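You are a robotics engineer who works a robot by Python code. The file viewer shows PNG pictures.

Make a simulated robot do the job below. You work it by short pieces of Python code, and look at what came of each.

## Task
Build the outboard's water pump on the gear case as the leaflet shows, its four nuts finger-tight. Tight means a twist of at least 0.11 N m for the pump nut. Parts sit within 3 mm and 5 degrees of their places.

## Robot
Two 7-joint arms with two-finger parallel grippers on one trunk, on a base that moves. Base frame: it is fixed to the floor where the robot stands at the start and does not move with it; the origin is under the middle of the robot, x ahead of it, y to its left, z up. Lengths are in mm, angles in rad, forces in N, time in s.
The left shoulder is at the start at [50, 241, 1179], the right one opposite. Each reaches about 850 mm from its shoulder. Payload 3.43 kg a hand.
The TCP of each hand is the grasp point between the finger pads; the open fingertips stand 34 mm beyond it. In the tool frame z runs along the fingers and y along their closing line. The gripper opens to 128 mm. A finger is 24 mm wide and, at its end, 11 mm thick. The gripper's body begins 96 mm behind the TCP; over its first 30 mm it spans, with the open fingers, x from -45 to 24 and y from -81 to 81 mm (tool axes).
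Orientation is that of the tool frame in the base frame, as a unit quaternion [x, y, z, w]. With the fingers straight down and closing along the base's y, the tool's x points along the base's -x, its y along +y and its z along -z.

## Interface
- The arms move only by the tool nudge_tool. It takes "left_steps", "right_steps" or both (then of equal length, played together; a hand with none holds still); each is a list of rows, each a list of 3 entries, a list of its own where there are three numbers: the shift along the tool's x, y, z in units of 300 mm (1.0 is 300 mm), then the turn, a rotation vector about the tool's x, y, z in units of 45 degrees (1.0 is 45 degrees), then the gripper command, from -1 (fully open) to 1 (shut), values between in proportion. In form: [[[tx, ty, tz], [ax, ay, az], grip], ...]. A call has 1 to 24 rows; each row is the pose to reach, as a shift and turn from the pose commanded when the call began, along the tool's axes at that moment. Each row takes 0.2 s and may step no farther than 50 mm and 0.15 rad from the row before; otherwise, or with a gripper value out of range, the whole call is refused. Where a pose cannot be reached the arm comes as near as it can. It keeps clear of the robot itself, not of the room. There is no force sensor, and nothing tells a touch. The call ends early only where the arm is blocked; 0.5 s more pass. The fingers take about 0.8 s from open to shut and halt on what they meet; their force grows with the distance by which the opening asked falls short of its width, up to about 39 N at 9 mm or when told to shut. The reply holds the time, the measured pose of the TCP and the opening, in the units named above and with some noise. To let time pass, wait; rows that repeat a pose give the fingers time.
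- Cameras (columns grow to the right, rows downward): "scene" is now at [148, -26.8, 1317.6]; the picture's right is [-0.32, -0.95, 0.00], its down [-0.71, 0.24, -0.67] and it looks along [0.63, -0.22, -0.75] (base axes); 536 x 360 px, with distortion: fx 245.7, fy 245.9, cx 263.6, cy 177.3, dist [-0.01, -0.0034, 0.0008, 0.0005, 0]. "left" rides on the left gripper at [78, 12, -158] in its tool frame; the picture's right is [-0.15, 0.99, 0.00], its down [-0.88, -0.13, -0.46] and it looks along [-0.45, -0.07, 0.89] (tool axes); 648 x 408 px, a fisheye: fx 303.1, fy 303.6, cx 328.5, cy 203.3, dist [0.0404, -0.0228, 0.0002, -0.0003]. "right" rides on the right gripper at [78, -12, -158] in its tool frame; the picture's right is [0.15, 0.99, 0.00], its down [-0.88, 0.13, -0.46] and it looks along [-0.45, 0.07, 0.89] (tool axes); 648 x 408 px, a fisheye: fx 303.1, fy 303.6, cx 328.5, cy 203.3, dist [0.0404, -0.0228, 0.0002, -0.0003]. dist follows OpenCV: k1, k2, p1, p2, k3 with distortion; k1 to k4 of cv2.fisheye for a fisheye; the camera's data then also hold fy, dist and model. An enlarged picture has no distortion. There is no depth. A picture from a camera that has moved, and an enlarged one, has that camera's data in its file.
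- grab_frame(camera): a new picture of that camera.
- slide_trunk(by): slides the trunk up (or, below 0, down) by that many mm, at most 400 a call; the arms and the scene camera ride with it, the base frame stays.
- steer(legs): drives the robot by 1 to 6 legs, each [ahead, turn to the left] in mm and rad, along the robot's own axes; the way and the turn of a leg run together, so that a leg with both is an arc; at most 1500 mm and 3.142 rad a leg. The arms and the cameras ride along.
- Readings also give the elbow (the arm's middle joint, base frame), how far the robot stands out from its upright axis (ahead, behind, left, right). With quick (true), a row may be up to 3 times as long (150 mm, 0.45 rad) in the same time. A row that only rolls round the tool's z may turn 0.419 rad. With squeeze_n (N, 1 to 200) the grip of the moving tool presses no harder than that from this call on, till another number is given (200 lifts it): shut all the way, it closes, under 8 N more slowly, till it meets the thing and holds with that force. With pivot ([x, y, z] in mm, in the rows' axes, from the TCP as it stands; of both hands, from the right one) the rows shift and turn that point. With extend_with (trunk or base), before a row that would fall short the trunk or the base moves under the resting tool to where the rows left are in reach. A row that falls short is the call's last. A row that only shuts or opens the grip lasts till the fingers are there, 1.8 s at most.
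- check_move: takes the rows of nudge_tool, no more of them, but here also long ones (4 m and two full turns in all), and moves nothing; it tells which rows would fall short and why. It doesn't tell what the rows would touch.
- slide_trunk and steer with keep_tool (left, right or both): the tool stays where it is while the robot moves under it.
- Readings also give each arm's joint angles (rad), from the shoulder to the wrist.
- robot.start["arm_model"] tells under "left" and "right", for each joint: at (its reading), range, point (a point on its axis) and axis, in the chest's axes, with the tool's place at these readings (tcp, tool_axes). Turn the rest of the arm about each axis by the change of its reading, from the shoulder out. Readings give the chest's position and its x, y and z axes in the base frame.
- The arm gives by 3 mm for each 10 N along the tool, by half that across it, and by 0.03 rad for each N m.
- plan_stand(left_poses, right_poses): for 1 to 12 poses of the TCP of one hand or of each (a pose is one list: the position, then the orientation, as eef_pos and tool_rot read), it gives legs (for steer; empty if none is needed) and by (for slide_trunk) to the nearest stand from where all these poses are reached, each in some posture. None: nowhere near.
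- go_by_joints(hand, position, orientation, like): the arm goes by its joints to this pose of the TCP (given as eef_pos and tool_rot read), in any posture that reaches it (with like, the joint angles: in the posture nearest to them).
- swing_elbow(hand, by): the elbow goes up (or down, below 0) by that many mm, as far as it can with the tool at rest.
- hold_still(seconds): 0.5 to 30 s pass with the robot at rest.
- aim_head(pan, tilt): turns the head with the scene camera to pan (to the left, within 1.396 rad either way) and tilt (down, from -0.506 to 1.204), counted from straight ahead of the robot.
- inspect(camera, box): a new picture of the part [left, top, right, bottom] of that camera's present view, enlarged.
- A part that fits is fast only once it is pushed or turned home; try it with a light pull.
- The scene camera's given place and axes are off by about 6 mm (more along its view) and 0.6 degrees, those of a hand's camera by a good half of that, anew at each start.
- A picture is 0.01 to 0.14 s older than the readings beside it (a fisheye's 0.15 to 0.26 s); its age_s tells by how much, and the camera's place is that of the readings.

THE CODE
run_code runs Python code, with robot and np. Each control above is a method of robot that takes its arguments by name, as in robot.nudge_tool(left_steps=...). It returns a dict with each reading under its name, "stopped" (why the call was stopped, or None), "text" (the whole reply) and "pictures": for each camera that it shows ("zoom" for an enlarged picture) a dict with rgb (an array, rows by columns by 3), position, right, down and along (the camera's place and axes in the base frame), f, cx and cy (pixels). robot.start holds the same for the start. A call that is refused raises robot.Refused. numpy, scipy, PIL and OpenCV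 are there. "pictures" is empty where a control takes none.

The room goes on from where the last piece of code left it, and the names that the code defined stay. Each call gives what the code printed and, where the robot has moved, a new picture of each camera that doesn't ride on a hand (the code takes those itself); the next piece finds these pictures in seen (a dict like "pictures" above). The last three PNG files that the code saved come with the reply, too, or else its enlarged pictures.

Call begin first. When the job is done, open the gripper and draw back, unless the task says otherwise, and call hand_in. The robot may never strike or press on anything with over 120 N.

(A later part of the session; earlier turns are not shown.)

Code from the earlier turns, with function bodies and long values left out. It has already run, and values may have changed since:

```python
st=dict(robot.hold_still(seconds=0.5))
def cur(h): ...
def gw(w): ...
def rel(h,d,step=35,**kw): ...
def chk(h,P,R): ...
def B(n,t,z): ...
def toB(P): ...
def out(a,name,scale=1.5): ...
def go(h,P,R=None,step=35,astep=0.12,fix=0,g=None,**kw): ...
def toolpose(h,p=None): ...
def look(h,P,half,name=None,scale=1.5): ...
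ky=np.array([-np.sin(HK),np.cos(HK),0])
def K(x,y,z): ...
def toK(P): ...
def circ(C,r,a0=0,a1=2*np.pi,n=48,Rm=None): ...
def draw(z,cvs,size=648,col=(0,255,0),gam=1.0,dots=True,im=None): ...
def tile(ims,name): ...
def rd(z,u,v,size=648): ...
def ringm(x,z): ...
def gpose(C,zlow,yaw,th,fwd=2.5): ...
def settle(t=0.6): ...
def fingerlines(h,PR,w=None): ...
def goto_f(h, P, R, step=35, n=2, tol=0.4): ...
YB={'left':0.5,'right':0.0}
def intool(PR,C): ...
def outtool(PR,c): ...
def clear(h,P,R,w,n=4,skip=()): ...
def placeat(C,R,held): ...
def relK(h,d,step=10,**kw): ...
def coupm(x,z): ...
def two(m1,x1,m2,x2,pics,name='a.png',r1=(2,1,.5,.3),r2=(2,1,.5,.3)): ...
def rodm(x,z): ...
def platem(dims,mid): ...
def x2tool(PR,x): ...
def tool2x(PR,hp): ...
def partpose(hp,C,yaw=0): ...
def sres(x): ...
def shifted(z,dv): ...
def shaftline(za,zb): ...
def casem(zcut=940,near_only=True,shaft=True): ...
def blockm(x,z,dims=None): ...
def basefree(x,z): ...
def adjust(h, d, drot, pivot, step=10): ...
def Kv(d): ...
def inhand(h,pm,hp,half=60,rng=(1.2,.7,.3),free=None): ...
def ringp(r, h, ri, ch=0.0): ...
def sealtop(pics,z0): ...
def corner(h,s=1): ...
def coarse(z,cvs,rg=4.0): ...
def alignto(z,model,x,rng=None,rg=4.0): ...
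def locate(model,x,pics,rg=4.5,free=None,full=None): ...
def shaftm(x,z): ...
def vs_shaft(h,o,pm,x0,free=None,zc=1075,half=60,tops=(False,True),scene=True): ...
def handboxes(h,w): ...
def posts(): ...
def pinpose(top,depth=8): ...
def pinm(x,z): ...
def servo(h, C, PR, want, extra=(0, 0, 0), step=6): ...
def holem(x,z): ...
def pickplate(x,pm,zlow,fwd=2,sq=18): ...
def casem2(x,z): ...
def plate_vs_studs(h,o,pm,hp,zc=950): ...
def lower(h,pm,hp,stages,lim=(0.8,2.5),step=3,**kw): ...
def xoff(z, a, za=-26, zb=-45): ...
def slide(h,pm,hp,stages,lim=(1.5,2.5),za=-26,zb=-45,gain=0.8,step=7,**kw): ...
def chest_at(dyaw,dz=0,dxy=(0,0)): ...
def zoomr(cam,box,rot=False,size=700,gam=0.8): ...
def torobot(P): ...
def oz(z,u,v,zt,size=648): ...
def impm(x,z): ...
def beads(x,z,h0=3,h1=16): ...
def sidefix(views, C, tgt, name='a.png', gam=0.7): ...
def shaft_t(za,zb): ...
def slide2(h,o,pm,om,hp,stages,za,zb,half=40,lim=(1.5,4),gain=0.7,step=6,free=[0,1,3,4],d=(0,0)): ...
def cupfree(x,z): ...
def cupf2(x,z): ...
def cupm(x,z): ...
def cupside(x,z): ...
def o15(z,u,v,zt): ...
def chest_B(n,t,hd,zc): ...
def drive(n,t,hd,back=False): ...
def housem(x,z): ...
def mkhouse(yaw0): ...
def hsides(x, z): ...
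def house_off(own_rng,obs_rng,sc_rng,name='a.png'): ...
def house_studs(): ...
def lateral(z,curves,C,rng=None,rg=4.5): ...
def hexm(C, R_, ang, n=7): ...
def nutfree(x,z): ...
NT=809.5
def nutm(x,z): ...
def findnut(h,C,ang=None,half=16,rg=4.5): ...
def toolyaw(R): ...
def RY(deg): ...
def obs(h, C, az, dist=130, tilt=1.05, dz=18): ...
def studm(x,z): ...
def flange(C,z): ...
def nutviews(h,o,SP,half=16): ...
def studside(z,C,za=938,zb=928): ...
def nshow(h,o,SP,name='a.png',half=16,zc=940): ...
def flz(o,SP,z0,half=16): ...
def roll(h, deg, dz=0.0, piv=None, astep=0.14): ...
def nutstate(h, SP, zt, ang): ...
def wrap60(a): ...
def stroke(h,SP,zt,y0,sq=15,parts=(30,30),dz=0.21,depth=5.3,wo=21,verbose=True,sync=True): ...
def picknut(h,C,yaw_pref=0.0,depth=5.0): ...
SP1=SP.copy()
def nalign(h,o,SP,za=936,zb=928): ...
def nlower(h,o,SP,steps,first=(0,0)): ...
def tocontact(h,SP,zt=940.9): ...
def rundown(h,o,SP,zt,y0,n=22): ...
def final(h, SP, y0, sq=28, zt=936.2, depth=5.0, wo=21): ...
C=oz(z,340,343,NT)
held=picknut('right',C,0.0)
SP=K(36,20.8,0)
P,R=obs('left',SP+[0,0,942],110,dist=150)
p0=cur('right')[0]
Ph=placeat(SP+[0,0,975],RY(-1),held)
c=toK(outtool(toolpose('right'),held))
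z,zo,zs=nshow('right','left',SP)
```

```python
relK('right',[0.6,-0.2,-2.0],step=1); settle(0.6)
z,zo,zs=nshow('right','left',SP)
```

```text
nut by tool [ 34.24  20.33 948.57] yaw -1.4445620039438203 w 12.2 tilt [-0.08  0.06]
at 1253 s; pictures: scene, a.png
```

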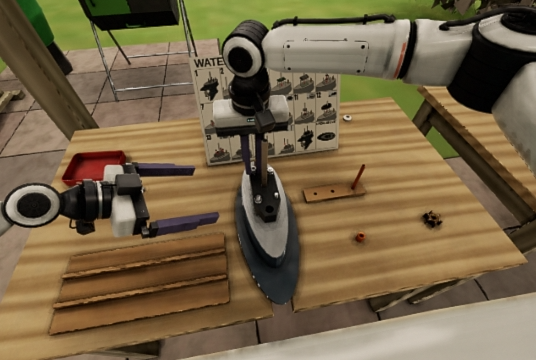

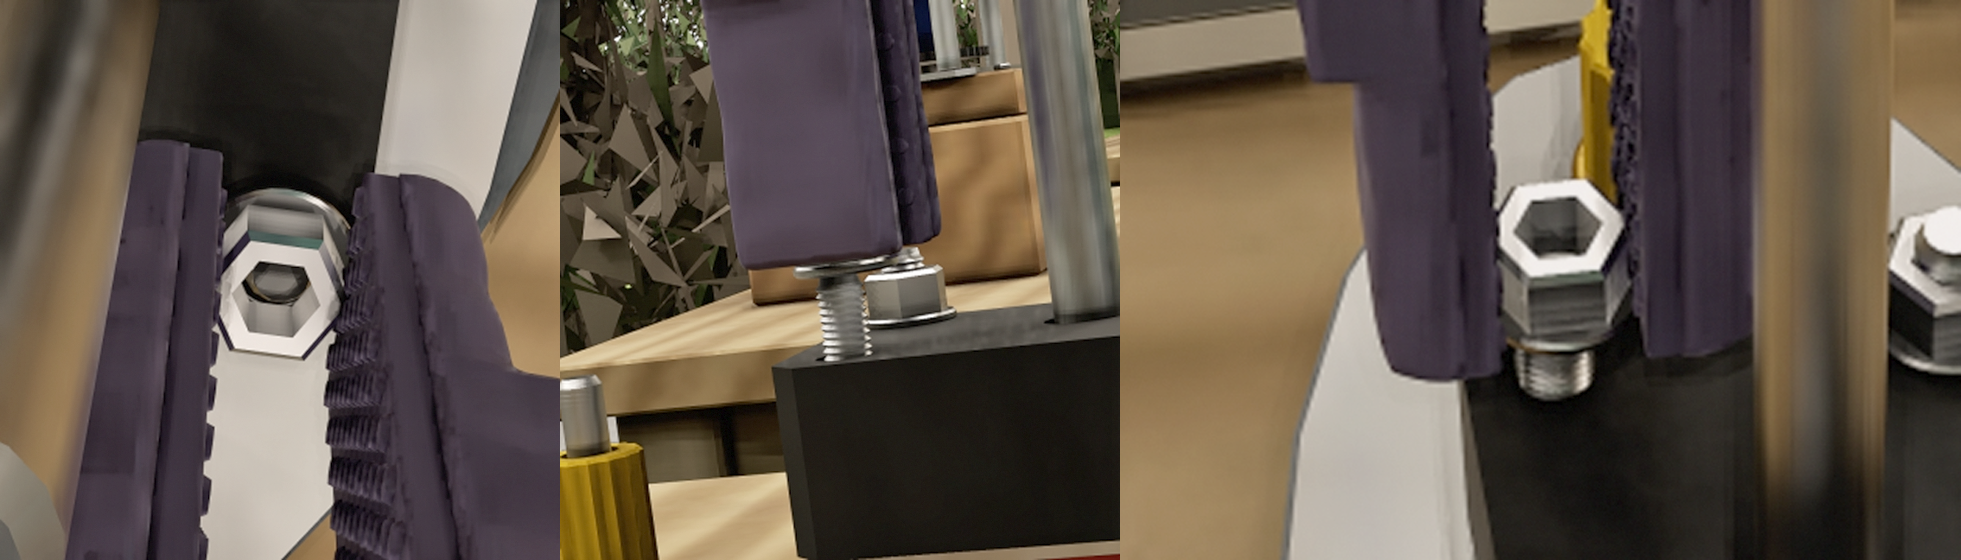

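```python
relK('right',[0.9,0.5,0],step=1); settle(0.6)
z,zo,zs=nshow('right','left',SP)
```

```text
nut by tool [ 36.51  20.97 948.94] yaw -1.4664512133985086 w 12.2 tilt [-0.07  0.09]
at 1254 s; pictures: scene, a.png
```

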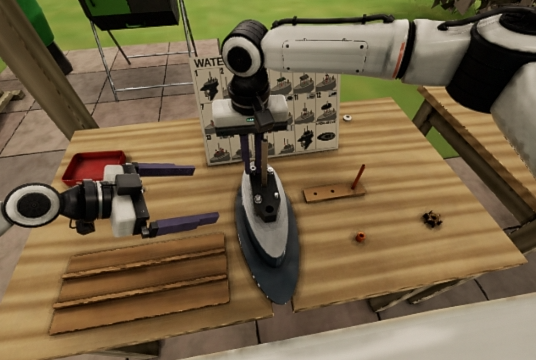

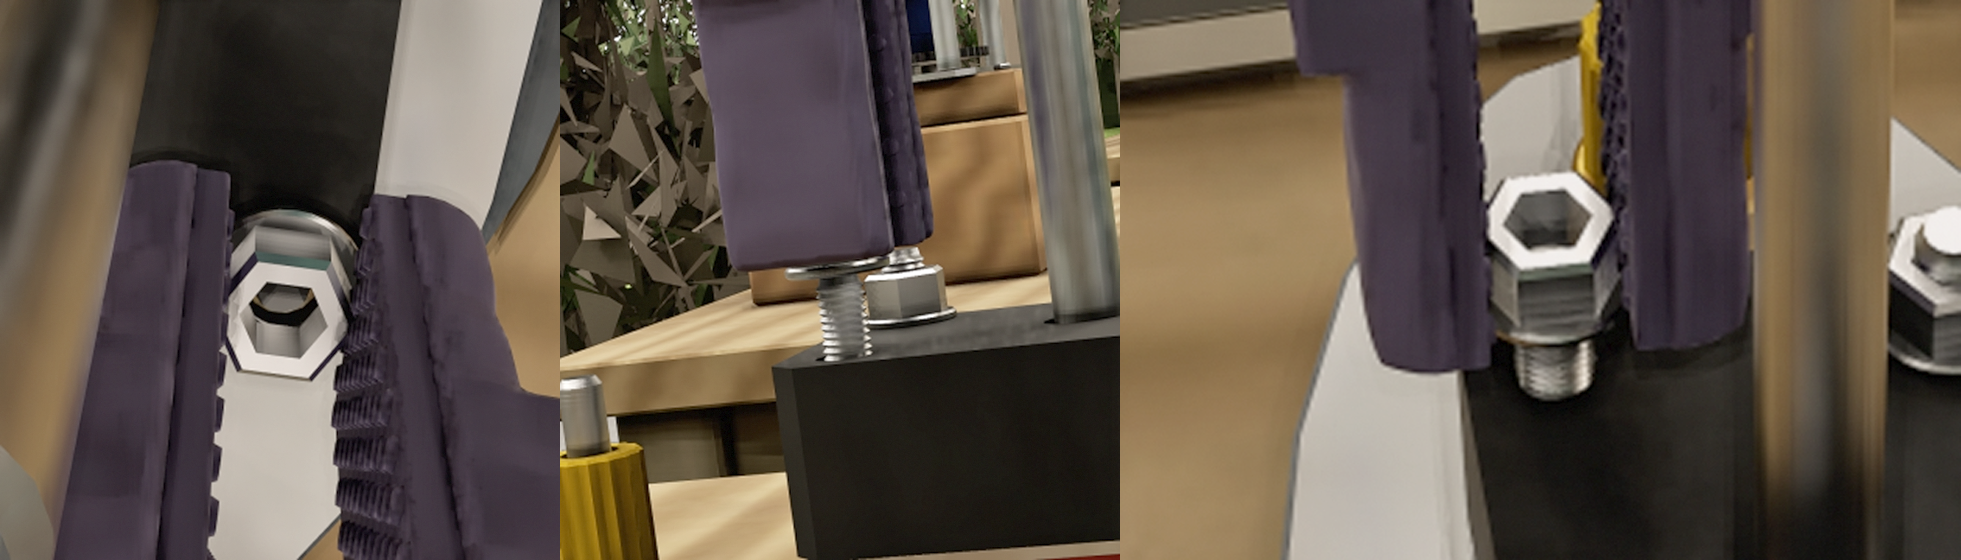

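```python
nlower('right','left',SP,[2,1.5])
roll('right',-60); settle(0.5); print(clear('right',*toolpose('right'),13))
tocontact('right',SP)
z,zo,zs=nshow('right','left',SP)
```

```text
0 [ 36.44  21.11 946.99] slip [-0.05 -0.01 -0.  ] w 12.2
1 [ 35.79  19.69 945.32] slip [-0.05 -0.01 -0.  ] w 12.2
[(2.2, 'stud+1+1', 'tip+1'), (2.8, 'stud+1+1', 'tip-1'), (6.0, 'shaft', 'body'), (16.7, 'shaft', 'fin+1')]
0 [ 36.5   19.91 944.53] slip [-0.06 -0.02  0.  ] w 12.2
1 [ 34.89  20.69 944.45] slip [-0.05 -0.01  0.  ] w 12.2
2 [ 35.47  20.14 942.91] slip [-0.05 -0.01  0.  ] w 12.2
3 [ 35.62  20.17 942.45] slip [-0.04 -0.01  0.  ] w 12.4
4 [ 35.92  20.78 940.21] slip [-0.33 -0.03  0.  ] w 12.3
nut by tool [ 35.92  20.78 940.21] yaw 58.642490072435685 w 12.3 tilt [0.21 0.16]
at 1263 s; pictures: scene, a.png
```

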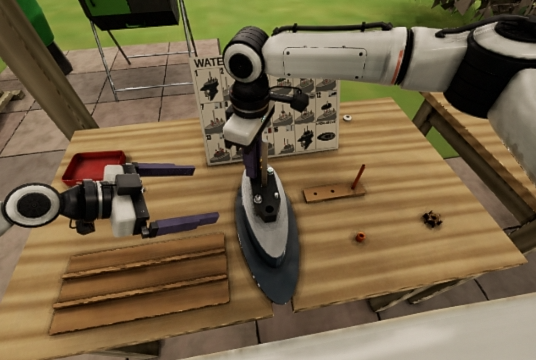

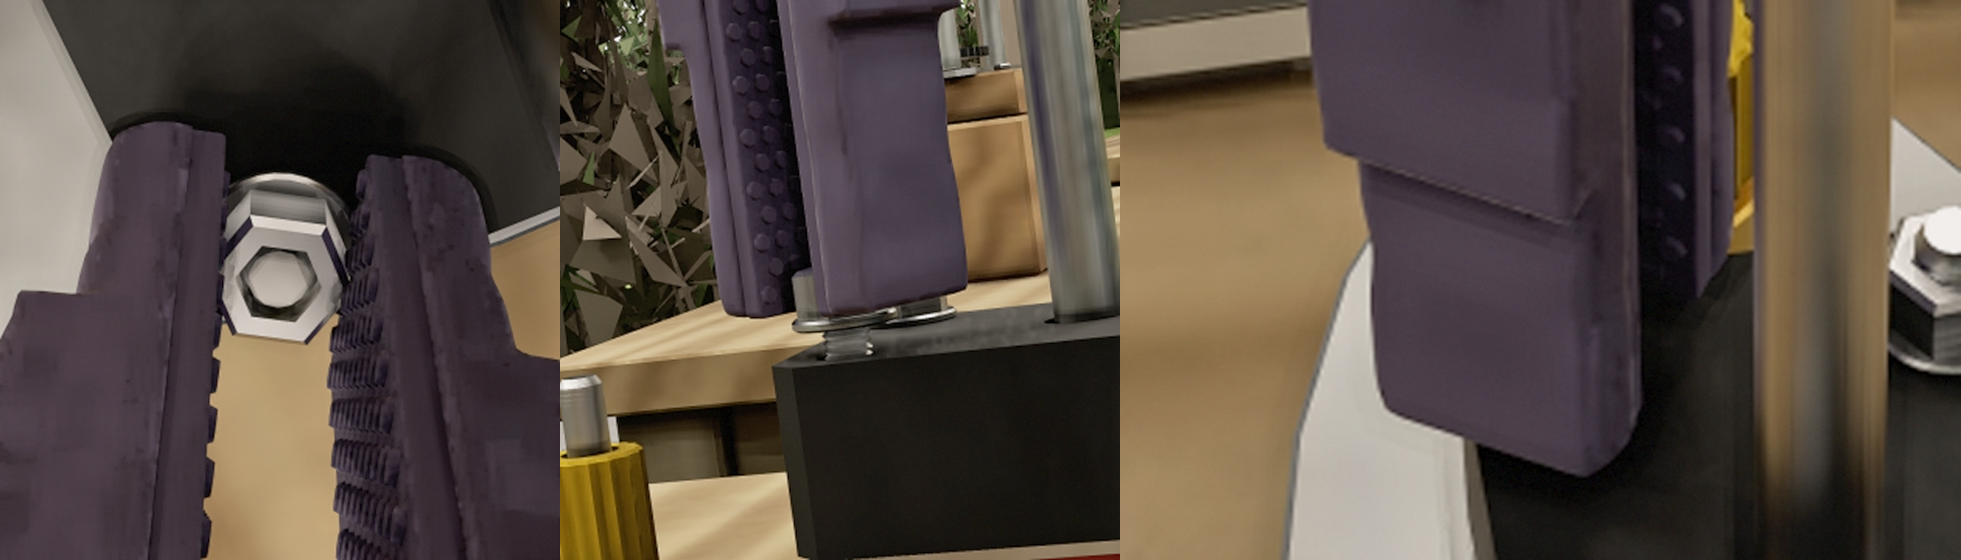

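```python
roll('right',60,dz=0.2); print(st['right_gripper_width'])
zt,r=rundown('right','left',SP,941.0,59,n=8); print(zt)
```

```text
12.3
off [-0.   0.3 -3.2] flats -0.5 w [12.5, 12.5, 12.5] tips 932.8 
off [-0.3  0.7 -1.9] flats -0.4 w [12.6, 12.5, 12.5] tips 933.9 
off [-0.  -0.2  0.9] flats -0.2 w [12.4, 12.4, 12.5] tips 936.5 
off [-0.4 -1.   1.2] flats -0.1 w [12.7, 12.7, 12.7] tips 936.5 
off [-0.6  0.3 -0.1] flats -0.4 w [12.7, 12.6, 12.6] tips 935.0 
off [-0.7 -0.3  0.6] flats -0.5 w [12.4, 12.4, 12.4] tips 935.6 
off [-0.4  0.6  1.5] flats 0.1 w [12.5, 12.5, 12.5] tips 936.2 
off [-0.3 -0.2 -1. ] flats -0.4 w [12.6, 12.5, 12.6] tips 933.6 
939.3199999999997
at 1325 s; pictures: scene, a.png
```

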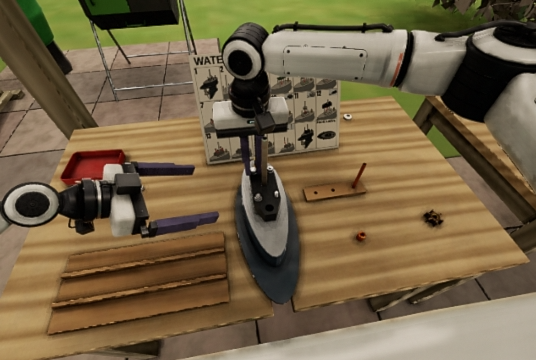

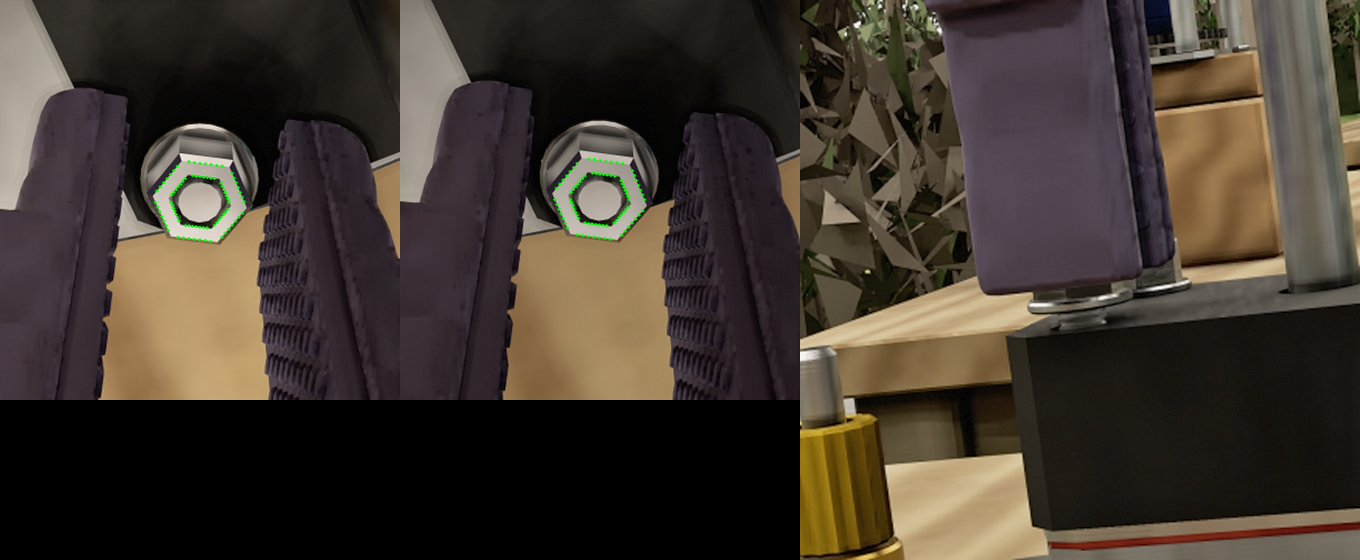

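```python
zt,r=rundown('right','left',SP,zt,59,n=20); print(zt)
```

```text
off [ 0.2 -0.7 -1.2] flats -0.5 w [12.6, 12.5, 12.5] tips 933.1 
off [1.  1.1 0.3] flats -0.2 w [12.6, 12.5, 12.5] tips 934.4 
off [-0.4 -0.4  1.2] flats -0.0 w [12.8, 12.8, 12.8] tips 935.1 
off [-1.1 -0.8 -1.4] flats -1.2 w [12.4, 12.4, 12.4] tips 932.3 
off [-0.  -0.5  0. ] flats -0.0 w [12.8, 12.8, 12.8] tips 933.5 
off [-0.3  0.3  0.5] flats -0.5 w [12.6, 12.5, 12.5] tips 933.7 
off [-0.3 -0.2  0.5] flats -0.9 w [12.5, 12.5, 12.5] tips 933.6 
off [ 0.5 -0.  -0.1] flats -0.6 w [12.2, 12.2, 12.2] tips 932.8 
off [-0.7  0.7  0. ] flats -0.4 w [12.3, 12.3, 12.3] tips 932.7 
off [ 0.1  0.1 -0.6] flats -0.8 w [12.7, 12.7, 12.7, 12.7] tips 931.8 
off [-0.3 -0.4 -1.7] flats -0.4 w [12.7, 12.7, 12.7, 12.7] tips 930.5 
off [ 0.3 -0.9 -0.4] flats -1.2 w [12.6, 12.6, 12.6, 12.6] tips 931.7 
off [ 1.  -0.3  0.6] flats -0.5 w [12.7, 12.7, 12.7, 12.7] tips 932.4 
off [-0.2  0.3  1. ] flats 0.1 w [12.6, 12.6, 12.6, 12.6] tips 932.6 
off [-0.8 -0.1 -0.3] flats -0.1 w [12.5, 12.5, 12.5, 12.5] tips 931.1 
off [-0.1  0.8 -0.4] flats 1.0 w [12.6, 12.6, 13.6] tips 930.8 SLIP
936.3
at 1441 s; pictures: scene, a.png
```

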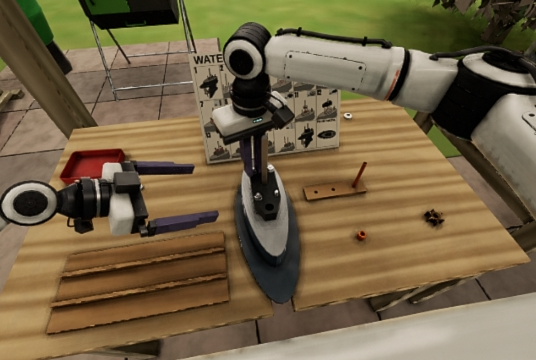

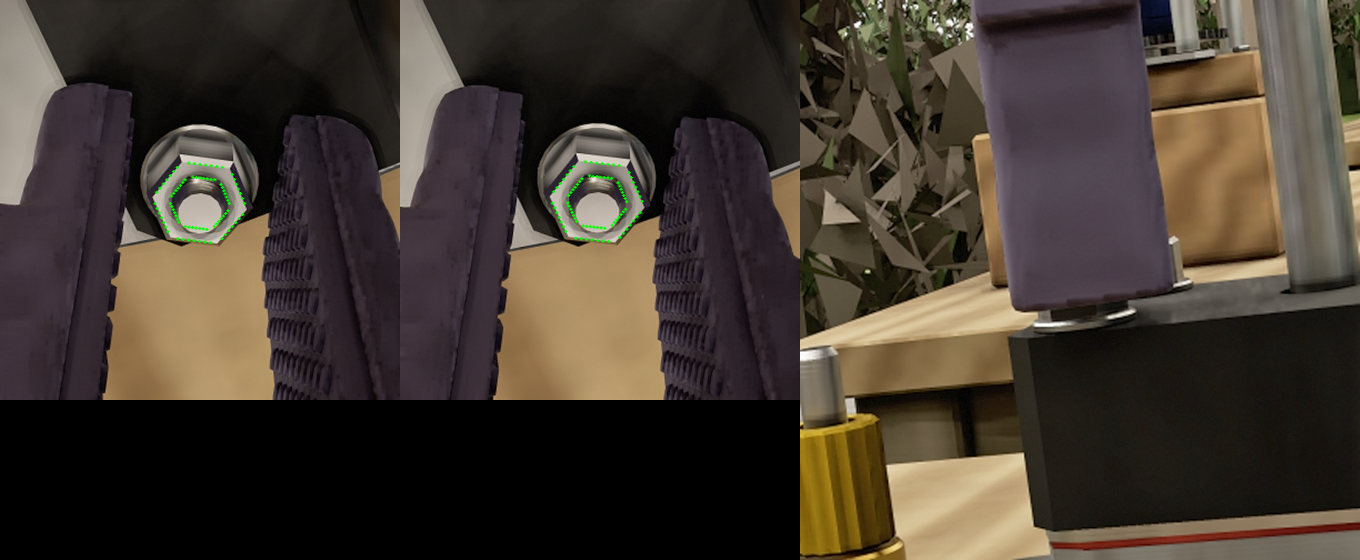

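```python
ims=final('right',SP,59)
ims=final('right',SP,59)
zo=look('left',SP+[0,0,932],14); tile(ims+[draw(zo,[],size=560,gam=0.7)[::-1,::-1]],'a.png')
```

```text
flats -25.9 w [12.4, 12.5, 12.5, 12.5, 12.5, 12.4, 12.5] hand turned 36 nut turned (mod 60) 32.2 hex 30.9
flats 1.9 w [12.4, 12.5, 12.8, 13.1, 13.2, 14.0] hand turned 35 nut turned (mod 60) 14.0 hex 17.0
at 1463 s; pictures: scene, a.png
```

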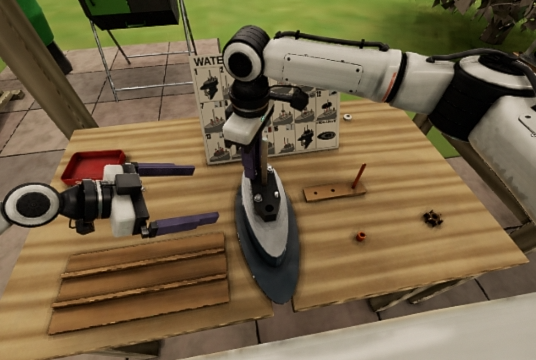

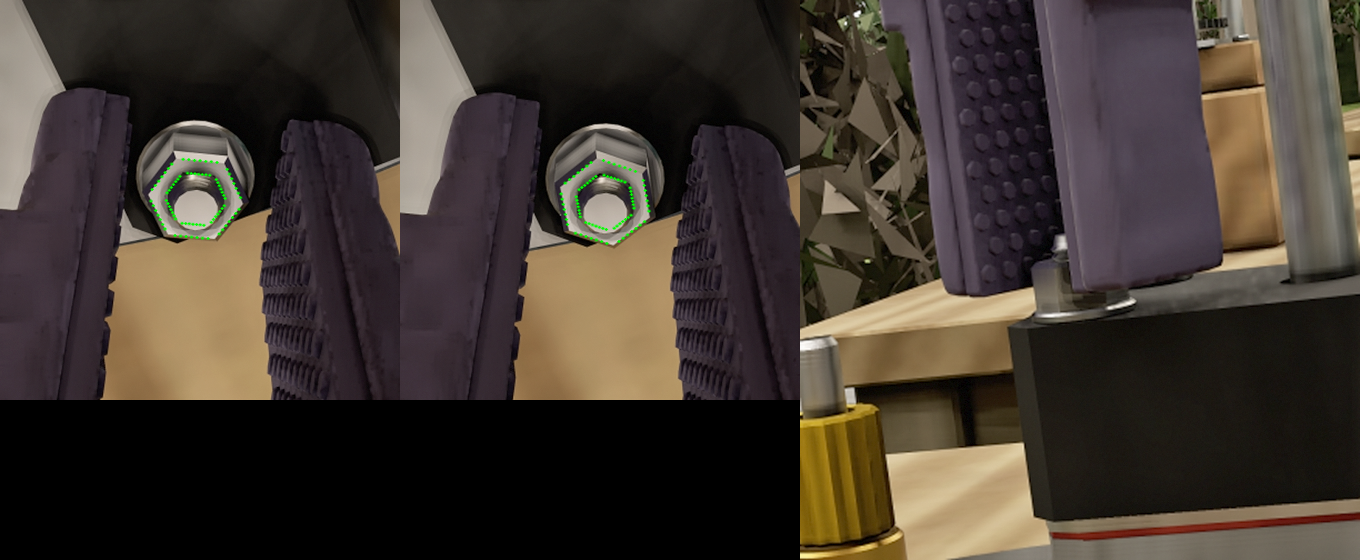

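```python
SP3=SP.copy()
def tonut(h,SP,y0,zt=936.2,depth=5.0):
    piv=np.array([0,YB[h],34-depth]); R=RY(y0)
    go(h,placeat(SP+[0,0,zt+35],R,piv),R,step=12,g=gw(24)); settle(0.5)
    for k in (14,6,0):
        x,z=findnut(h,SP+[0,0,zt],None,rg=3.5); print(' in tool',intool(z['tool'],x[:3]))
        servo(h,x[:3],z['tool'],piv,[0,0,k],step=4); settle(0.5)
    return draw(z,nutm(x,z),size=400,gam=0.8)
rel('right',[0,0,35],step=8)
p0=cur('right')[0]; go('right',p0,RY(1.5))
im=tonut('right',SP1,1.5)
ims=final('right',SP1,1.5)
zo=look('left',SP1+[0,0,932],14); tile([im]+ims+[draw(zo,[],size=560,gam=0.7)[::-1,::-1]],'a.png')
```

```text
in tool [ 0.51  0.71 64.54]
 in tool [-2.59 -1.36 43.27]
 in tool [ 2.    1.27 34.25]
flats 3.6 w [12.3, 12.3, 12.3, 12.4, 13.2, 13.6] hand turned 35 nut turned (mod 60) 18.5 hex 16.5
at 1481 s; pictures: scene, a.png
```

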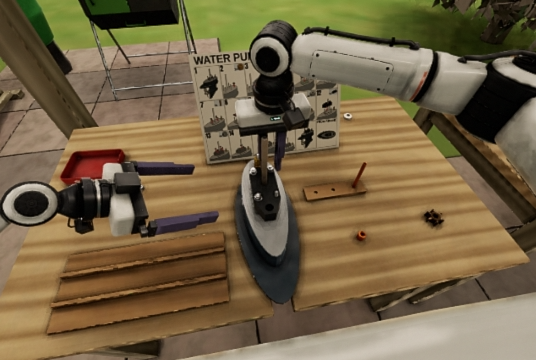

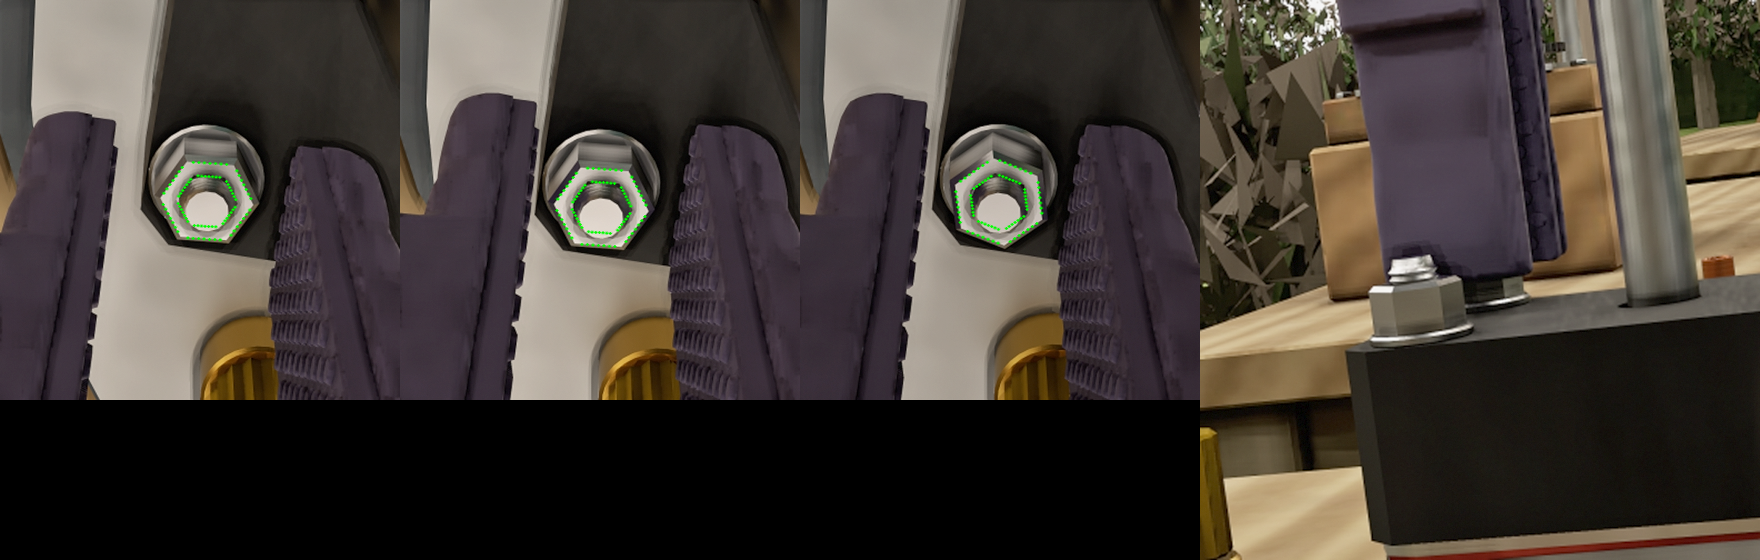

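```python
rel('right',[0,0,20],step=7); rel('right',[0,0,150],step=30)
SP=K(-36,-19.2,0); P,R=obs('right',SP+[0,0,942],-100,dist=150); print(toB(P))
go('right',np.r_[P[:2],1125],RY(80)); print(chk('right',P+[0,0,80],R))
go('right',P+[0,0,80],R,g=-1); print(chk('right',P,R)); go('right',P,R,step=15); print(st['right_joint angles'])
N4=B(861,229,NT); p0=cur('left')[0]
go('left',p0+[0,0,80]+40*ky); print(chk('left',np.r_[N4[:2],1030],RY(-70)))
go('left',np.r_[N4[:2],1030],RY(-70),g=gw(30)); print(st['left_joint angles']); settle(0.5)
z=look('left',N4,110); out(draw(z,[circ(N4,8.5)]),'a.png',1)
```

```text
[ 658.25 -267.36  960.  ]
every row is in reach
every row is in reach
[1.025, 1.395, -1.456, 1.803, 2.573, -0.869, -1.655]
every row is in reach
[1.721, 0.539, -1.747, 1.035, 1.731, -1.555, -0.728]
at 1495 s; pictures: scene, a.png
```

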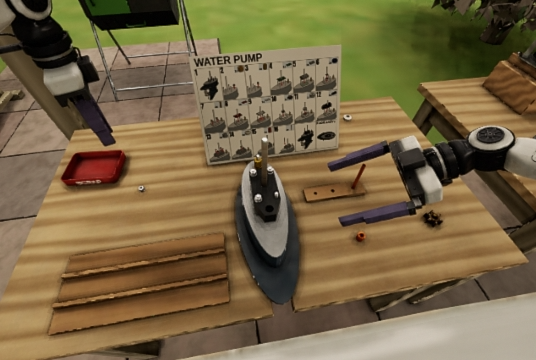

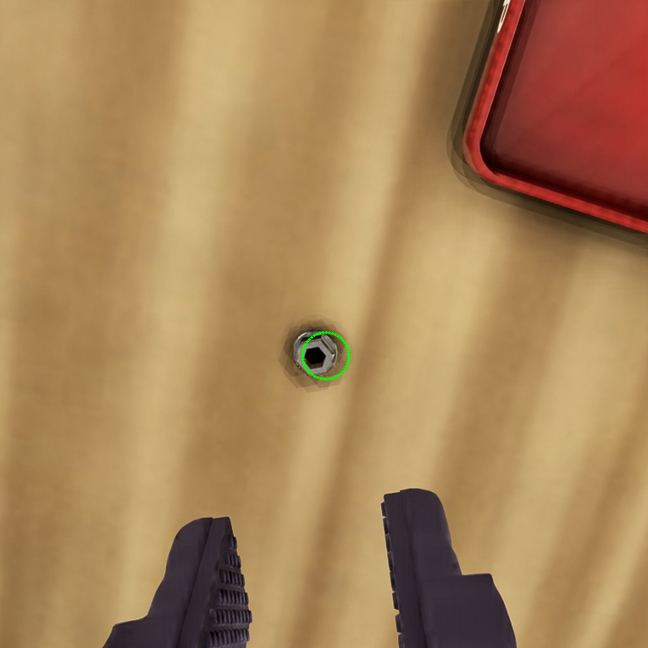

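```python
C=oz(z,316,357,NT); print(toB(C))
go('left',C+[0,0,34+75],RY(-70)); settle(0.5)
z=look('left',C,40); out(draw(z,[circ(C,8.5)]),'b.png',1)
x,zz=findnut('left',C); print(toB(x[:3]),np.degrees(x[3]/50)); out(draw(zz,nutm(x,zz)),'a.png',1)
```

```text
[857.76 227.81 809.5 ]
[858.35 228.84 809.5 ] 21.926562423308635
at 1497 s; pictures: scene, b.png, a.png
```

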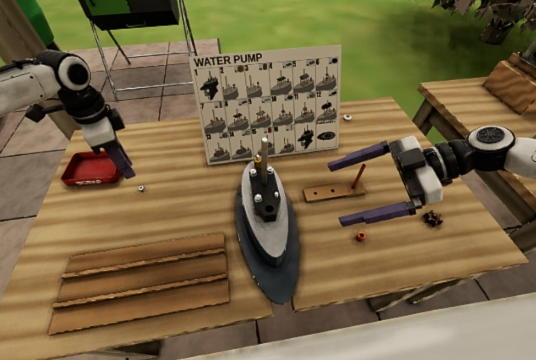

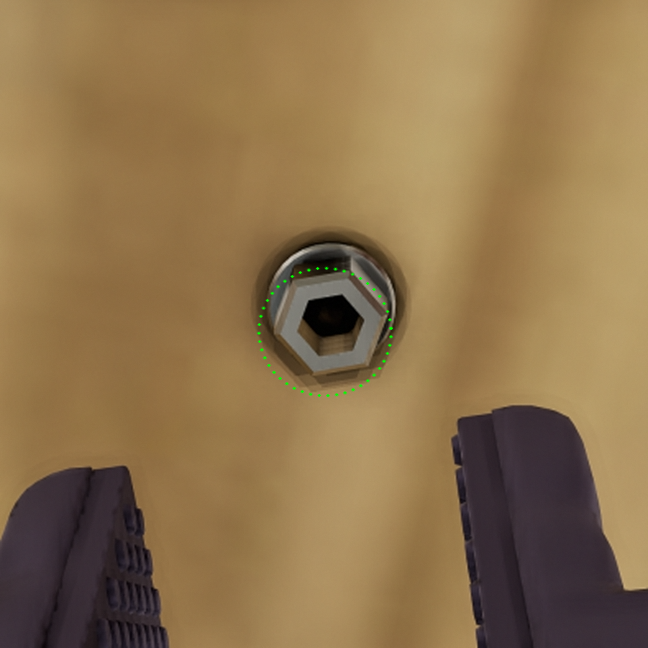

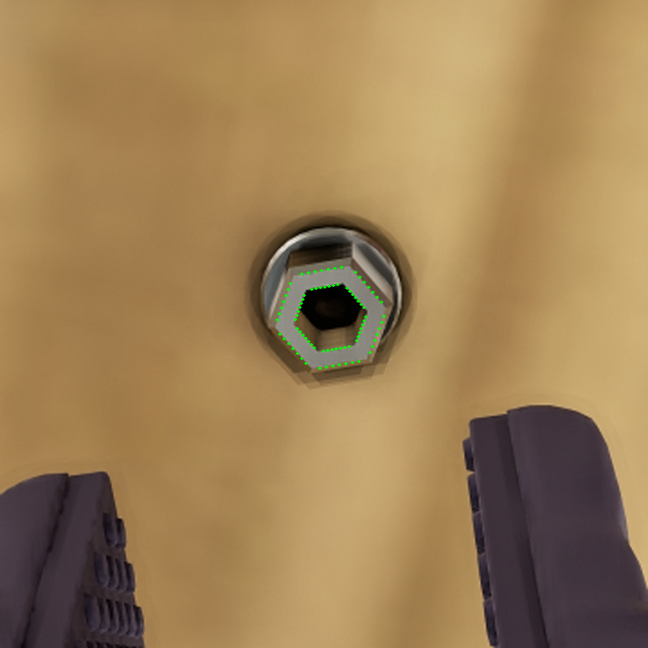

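```python
held=picknut('left',x[:3],np.radians(-70))
```

```text
nut [858.35 228.85 809.5 ] 21.85250289330716 yaw -68.14749710669284
 in tool [ 1.53  0.41 50.45] 30.36453796508357
 in tool [-0.05 -0.15 38.94] 30.960978708975787
 in tool [ 0.06  0.34 33.13] 30.585672535566175
 in tool [ 0.3   0.43 29.05]
 grip 12.8
 held [ 0.22  0.77 29.  ] 30.431830431288873
 lifted [ 0.25  0.78 29.  ]
at 1507 s; pictures: scene, a.png
```

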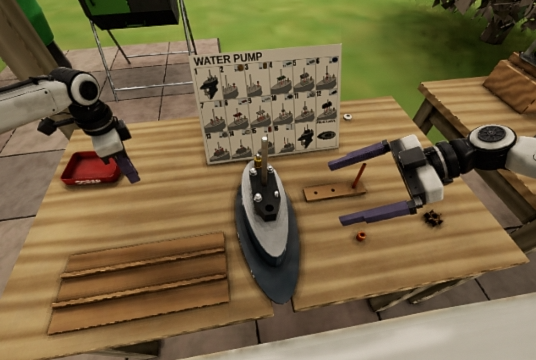

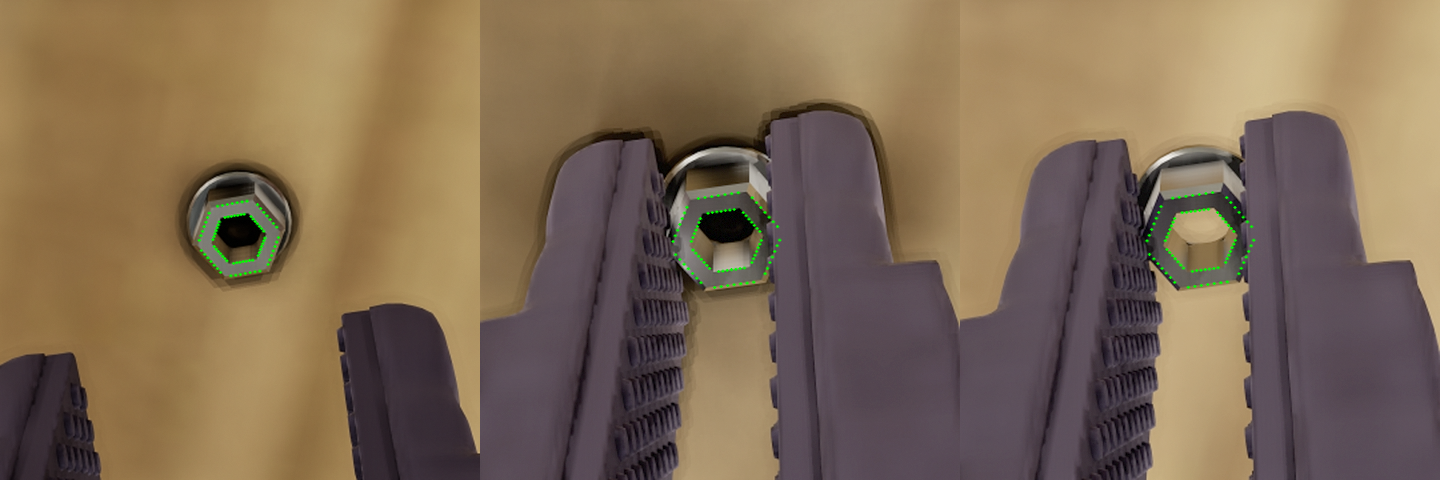

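```python
p0=cur('left')[0]; Pm=K(-36,200,1135)
go('left',p0+[0,0,80],RY(-70)); print(chk('left',Pm,RY(-125))); go('left',Pm,RY(-125)); print(st['left_joint angles'])
Ph=placeat(SP+[0,0,1105],RY(-181),held); print(chk('left',Ph,RY(-181)))
go('left',Ph,RY(-181)); print(st['left_joint angles'])
Ph=placeat(SP+[0,0,975],RY(-181),held); print(clear('left',Ph,RY(-181),13)); go('left',Ph,RY(-181),step=20); settle(0.5)
c=toK(outtool(toolpose('left'),held)); print(c)
relK('left',[-36-c[0],-19.2-c[1],957-c[2]],step=6); settle(0.6)
d=nalign('left','right',SP,934,927.5)
```

```text
every row is in reach
go err left [0.62 3.7  3.9 ] 0.006
[1.93, 0.595, -1.559, 1.759, 1.904, -1.728, -0.983]
every row is in reach
[1.862, -0.086, -1.485, 1.236, 1.827, -1.721, -1.803]
[(16.9, 'shaft', 'fin-1'), (17.9, 'shaft', 'tip-1'), (26.4, 'stud-1-1', 'tip+1'), (27.1, 'stud-1-1', 'tip-1')]
[-37.06 -21.77 974.25]
nut by tool [-35.83 -19.29 956.63]
lateral [-0.31  0.44] move [-0.36 -0.36]
at 1516 s; pictures: scene, a.png
```

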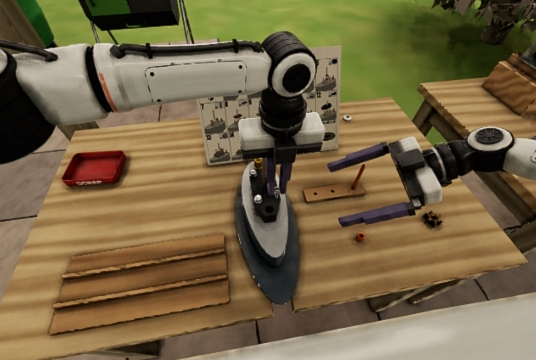

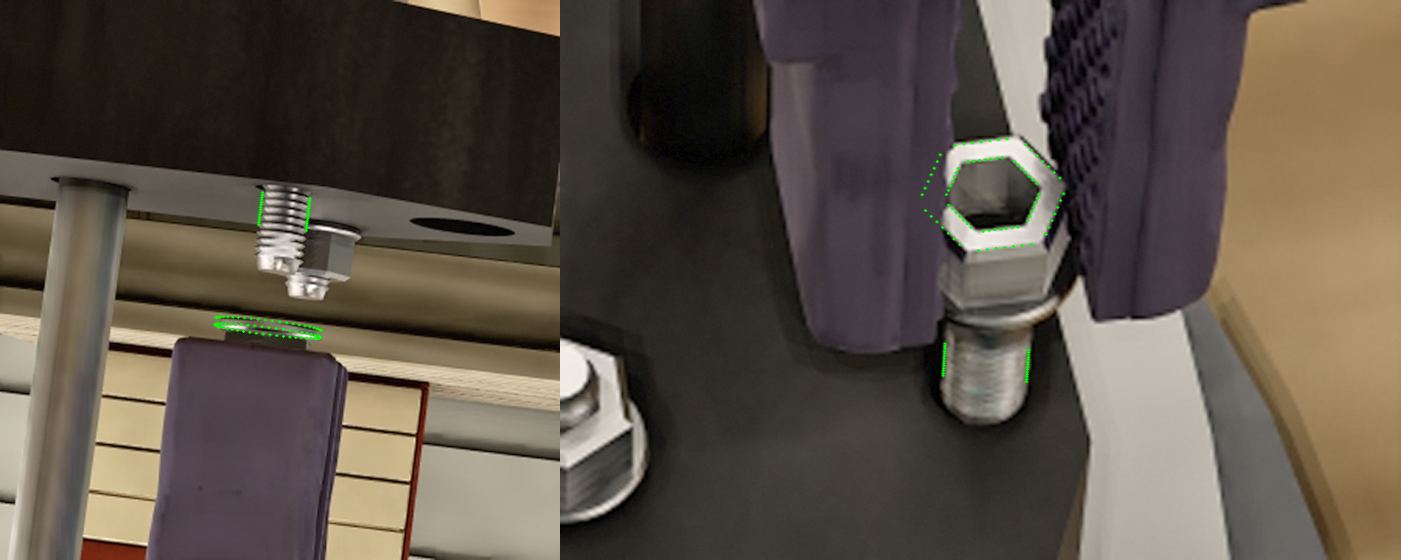

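```python
relK('left',[-0.3,-0.3,-6.5],step=3); settle(0.6)
z,zo,zs=nshow('left','right',SP)
```

```text
nut by tool [-35.56 -19.04 950.5 ] yaw 178.84928728852904 w 12.7 tilt [ 0.09 -0.12]
at 1518 s; pictures: scene, a.png
```

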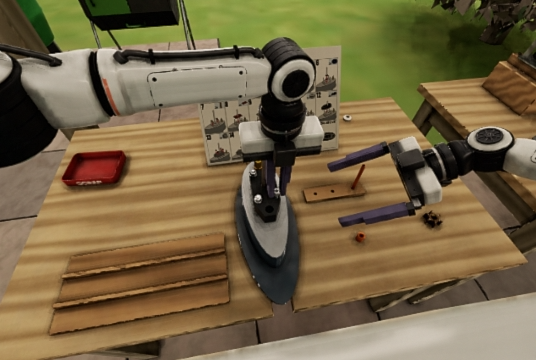

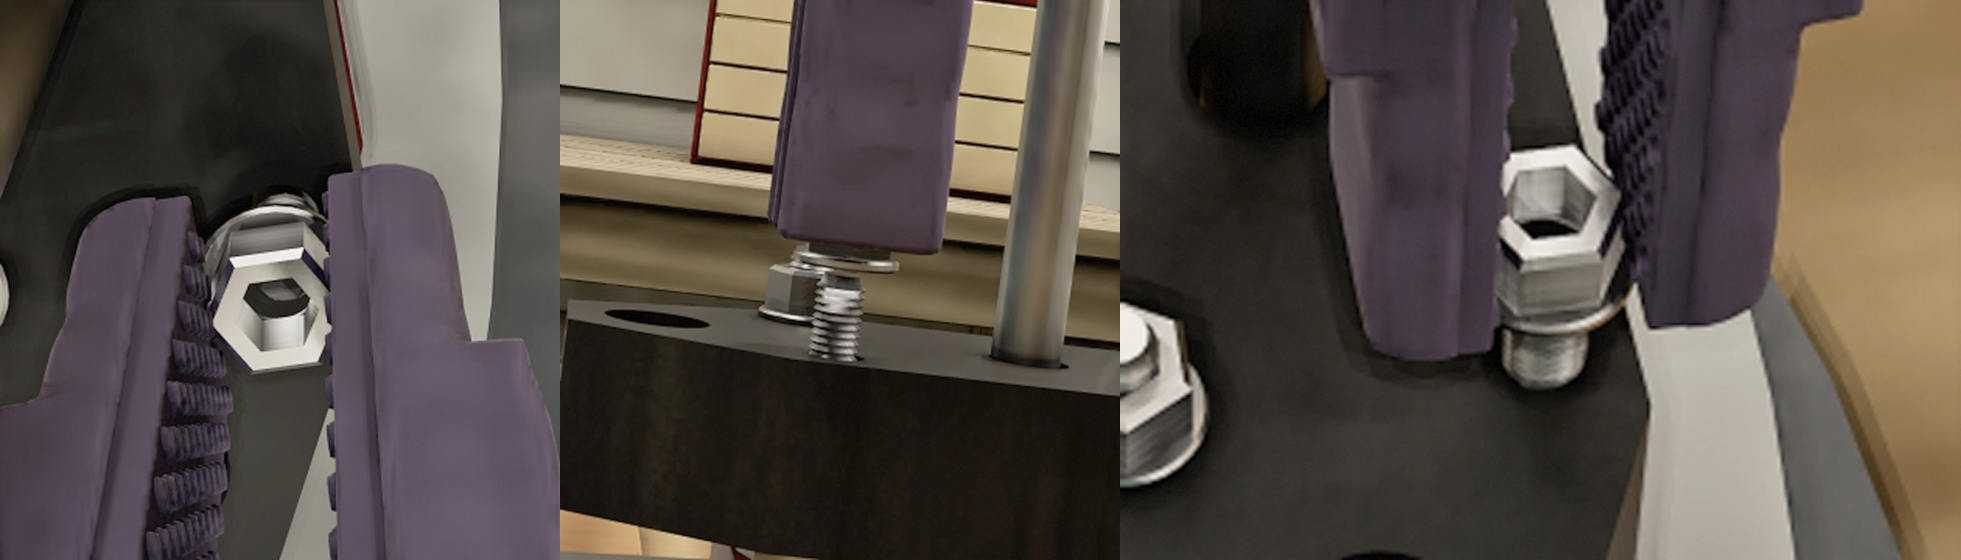

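```python
nlower('left','right',SP,[2.5,2.5],first=(-0.3,0))
roll('left',-60); settle(0.5); print(clear('left',*toolpose('left'),13))
tocontact('left',SP)
z,zo,zs=nshow('left','right',SP)
```

```text
0 [-35.36 -20.37 947.97] slip [ 0.04 -0.01  0.  ] w 12.7
1 [-35.6  -19.06 946.43] slip [ 0.03 -0.    0.  ] w 12.7
[(2.4, 'stud-1-1', 'tip+1'), (2.6, 'stud-1-1', 'tip-1'), (4.6, 'shaft', 'body'), (14.7, 'shaft', 'fin+1')]
0 [-34.6  -18.94 944.86] slip [ 0.03  0.   -0.  ] w 12.7
1 [-35.56 -19.51 943.49] slip [ 0.03 -0.   -0.  ] w 12.7
2 [-35.5  -19.1  942.87] slip [ 0.11  0.01 -0.  ] w 12.7
3 [-34.22 -20.54 941.26] slip [ 0.3   0.03 -0.  ] w 12.7
nut by tool [-34.22 -20.54 941.26] yaw -120.7048716115383 w 12.7 tilt [ 0.04 -0.43]
at 1527 s; pictures: scene, a.png
```

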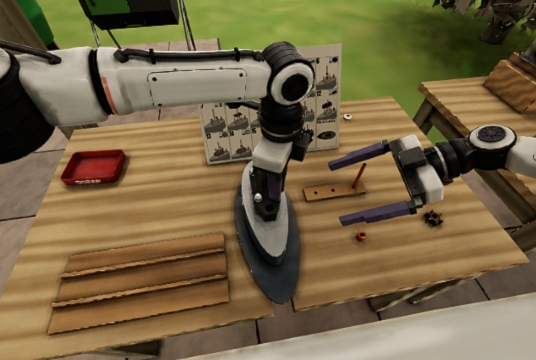

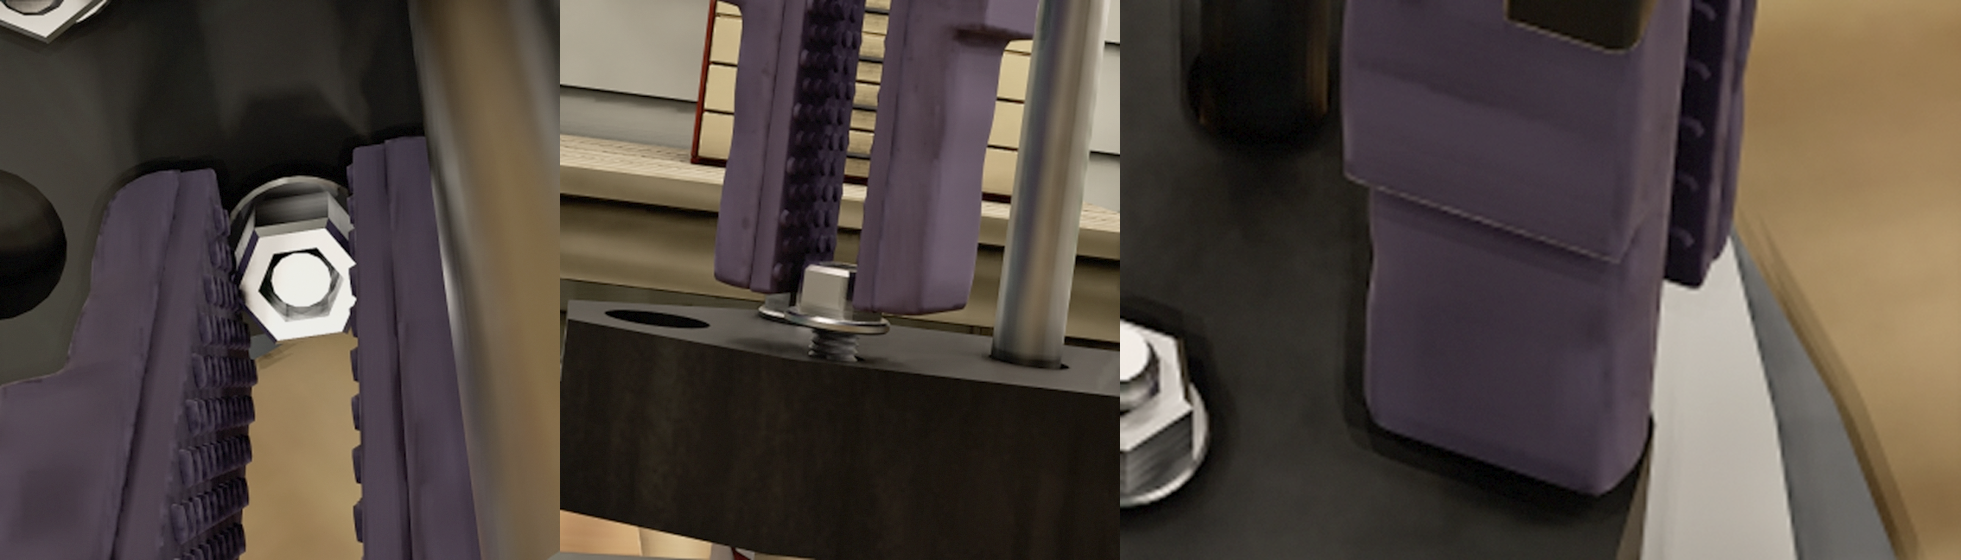

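```python
roll('left',60,dz=0.9); print(st['left_gripper_width'])
zt,r=rundown('left','right',SP,941.0,-121,n=8); print(zt)
```

```text
12.8
off [ 0.5 -0.2 -0.7] flats -0.1 w [12.7, 12.6, 12.7] tips 935.3 
off [-0.6  0.1 -1.2] flats 0.7 w [12.5, 12.5, 12.5] tips 934.6 
off [ 0.5 -0.5 -0.7] flats 0.4 w [12.7, 12.7, 12.7] tips 934.9 
off [ 1.1 -1.1 -0.7] flats -0.6 w [12.9, 12.9, 12.9] tips 934.7 
off [-0.8  0.5 -0.5] flats 0.4 w [12.4, 12.3, 12.4] tips 934.6 
off [ 0.8  0.1 -1.2] flats 0.1 w [12.4, 12.4, 12.4] tips 933.7 
off [-0.3  1.4  0.4] flats -0.5 w [12.8, 12.8, 12.8] tips 935.1 
off [-1.4 -0.4 -0.4] flats 0.6 w [12.6, 12.6, 12.6] tips 934.2 
939.3199999999997
at 1586 s; pictures: scene, a.png
```

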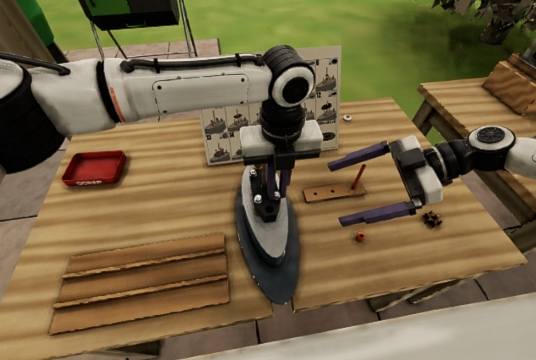

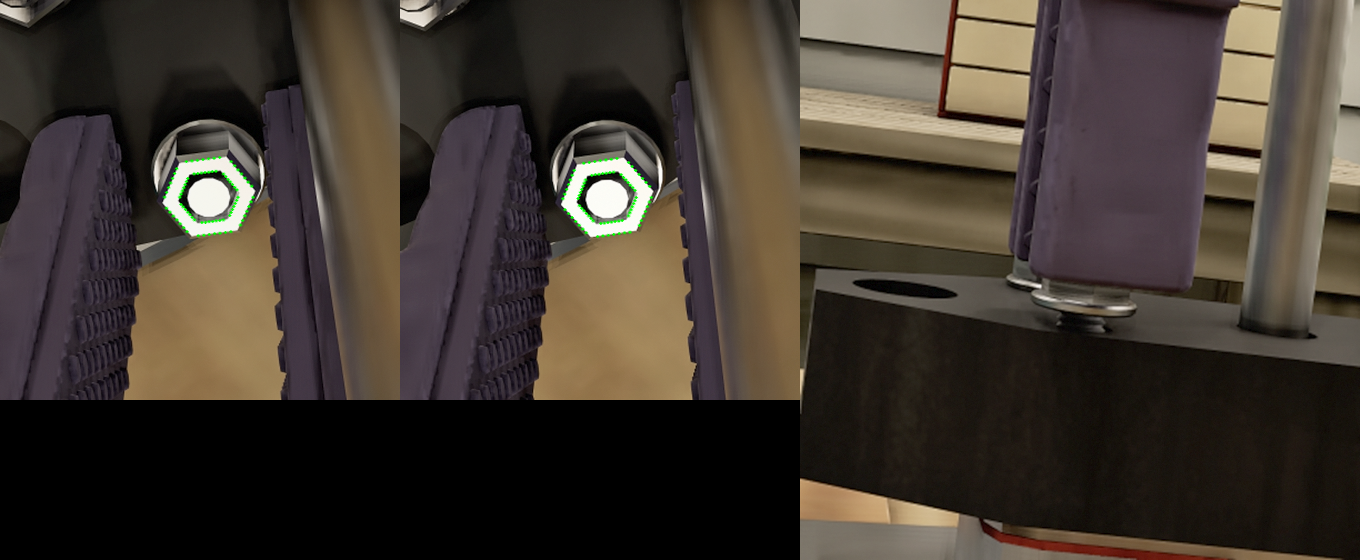

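```python
zt,r=rundown('left','right',SP,zt,-121,n=20); print(zt)
```

```text
off [-0.3 -0.4  1. ] flats -0.5 w [12.7, 12.7, 12.7] tips 935.3 
off [ 1.1 -0.5 -0.3] flats 0.6 w [12.6, 12.5, 12.6] tips 933.8 
off [ 0.8 -0.8  0.2] flats 0.3 w [12.6, 12.5, 12.6] tips 934.1 
off [-0.1  0.   0.7] flats 0.1 w [12.2, 12.1, 12.1] tips 934.4 
off [0.5 0.4 0.6] flats 0.3 w [12.4, 12.4, 12.5] tips 934.0 
off [ 0.4  0.3 -0.1] flats 0.6 w [12.4, 12.3, 12.3] tips 933.2 
off [-1.2 -0.6  1.1] flats 0.7 w [12.4, 12.3, 12.4] tips 934.2 
off [ 0.6 -0.2 -0.4] flats -0.4 w [12.6, 12.6, 12.6] tips 932.4 
off [ 0.3 -0.5  0.7] flats 0.6 w [12.4, 12.4, 12.4] tips 933.3 
off [1.2 0.  0.3] flats -0.1 w [12.5, 12.5, 12.4, 12.4] tips 932.8 
off [ 0.2 -0.4 -0.1] flats 0.3 w [12.8, 12.7, 12.7, 12.7] tips 932.2 
off [0.6 0.  0.5] flats 0.1 w [12.7, 12.6, 12.6, 12.6] tips 932.5 
off [-0.9 -0.1  0.8] flats 0.0 w [12.5, 12.4, 12.4, 12.5] tips 932.6 
off [0.3 0.2 0.8] flats 0.6 w [12.6, 12.5, 12.5, 12.5] tips 932.4 
off [ 1.8 -0.7 -1.5] flats 0.8 w [12.7, 12.7, 12.7, 12.7] tips 929.9 
off [-0.9 -0.1  0.8] flats 0.5 w [12.8, 13.1, 14.3] tips 932.1 SLIP
936.3
at 1705 s; pictures: scene, a.png
```

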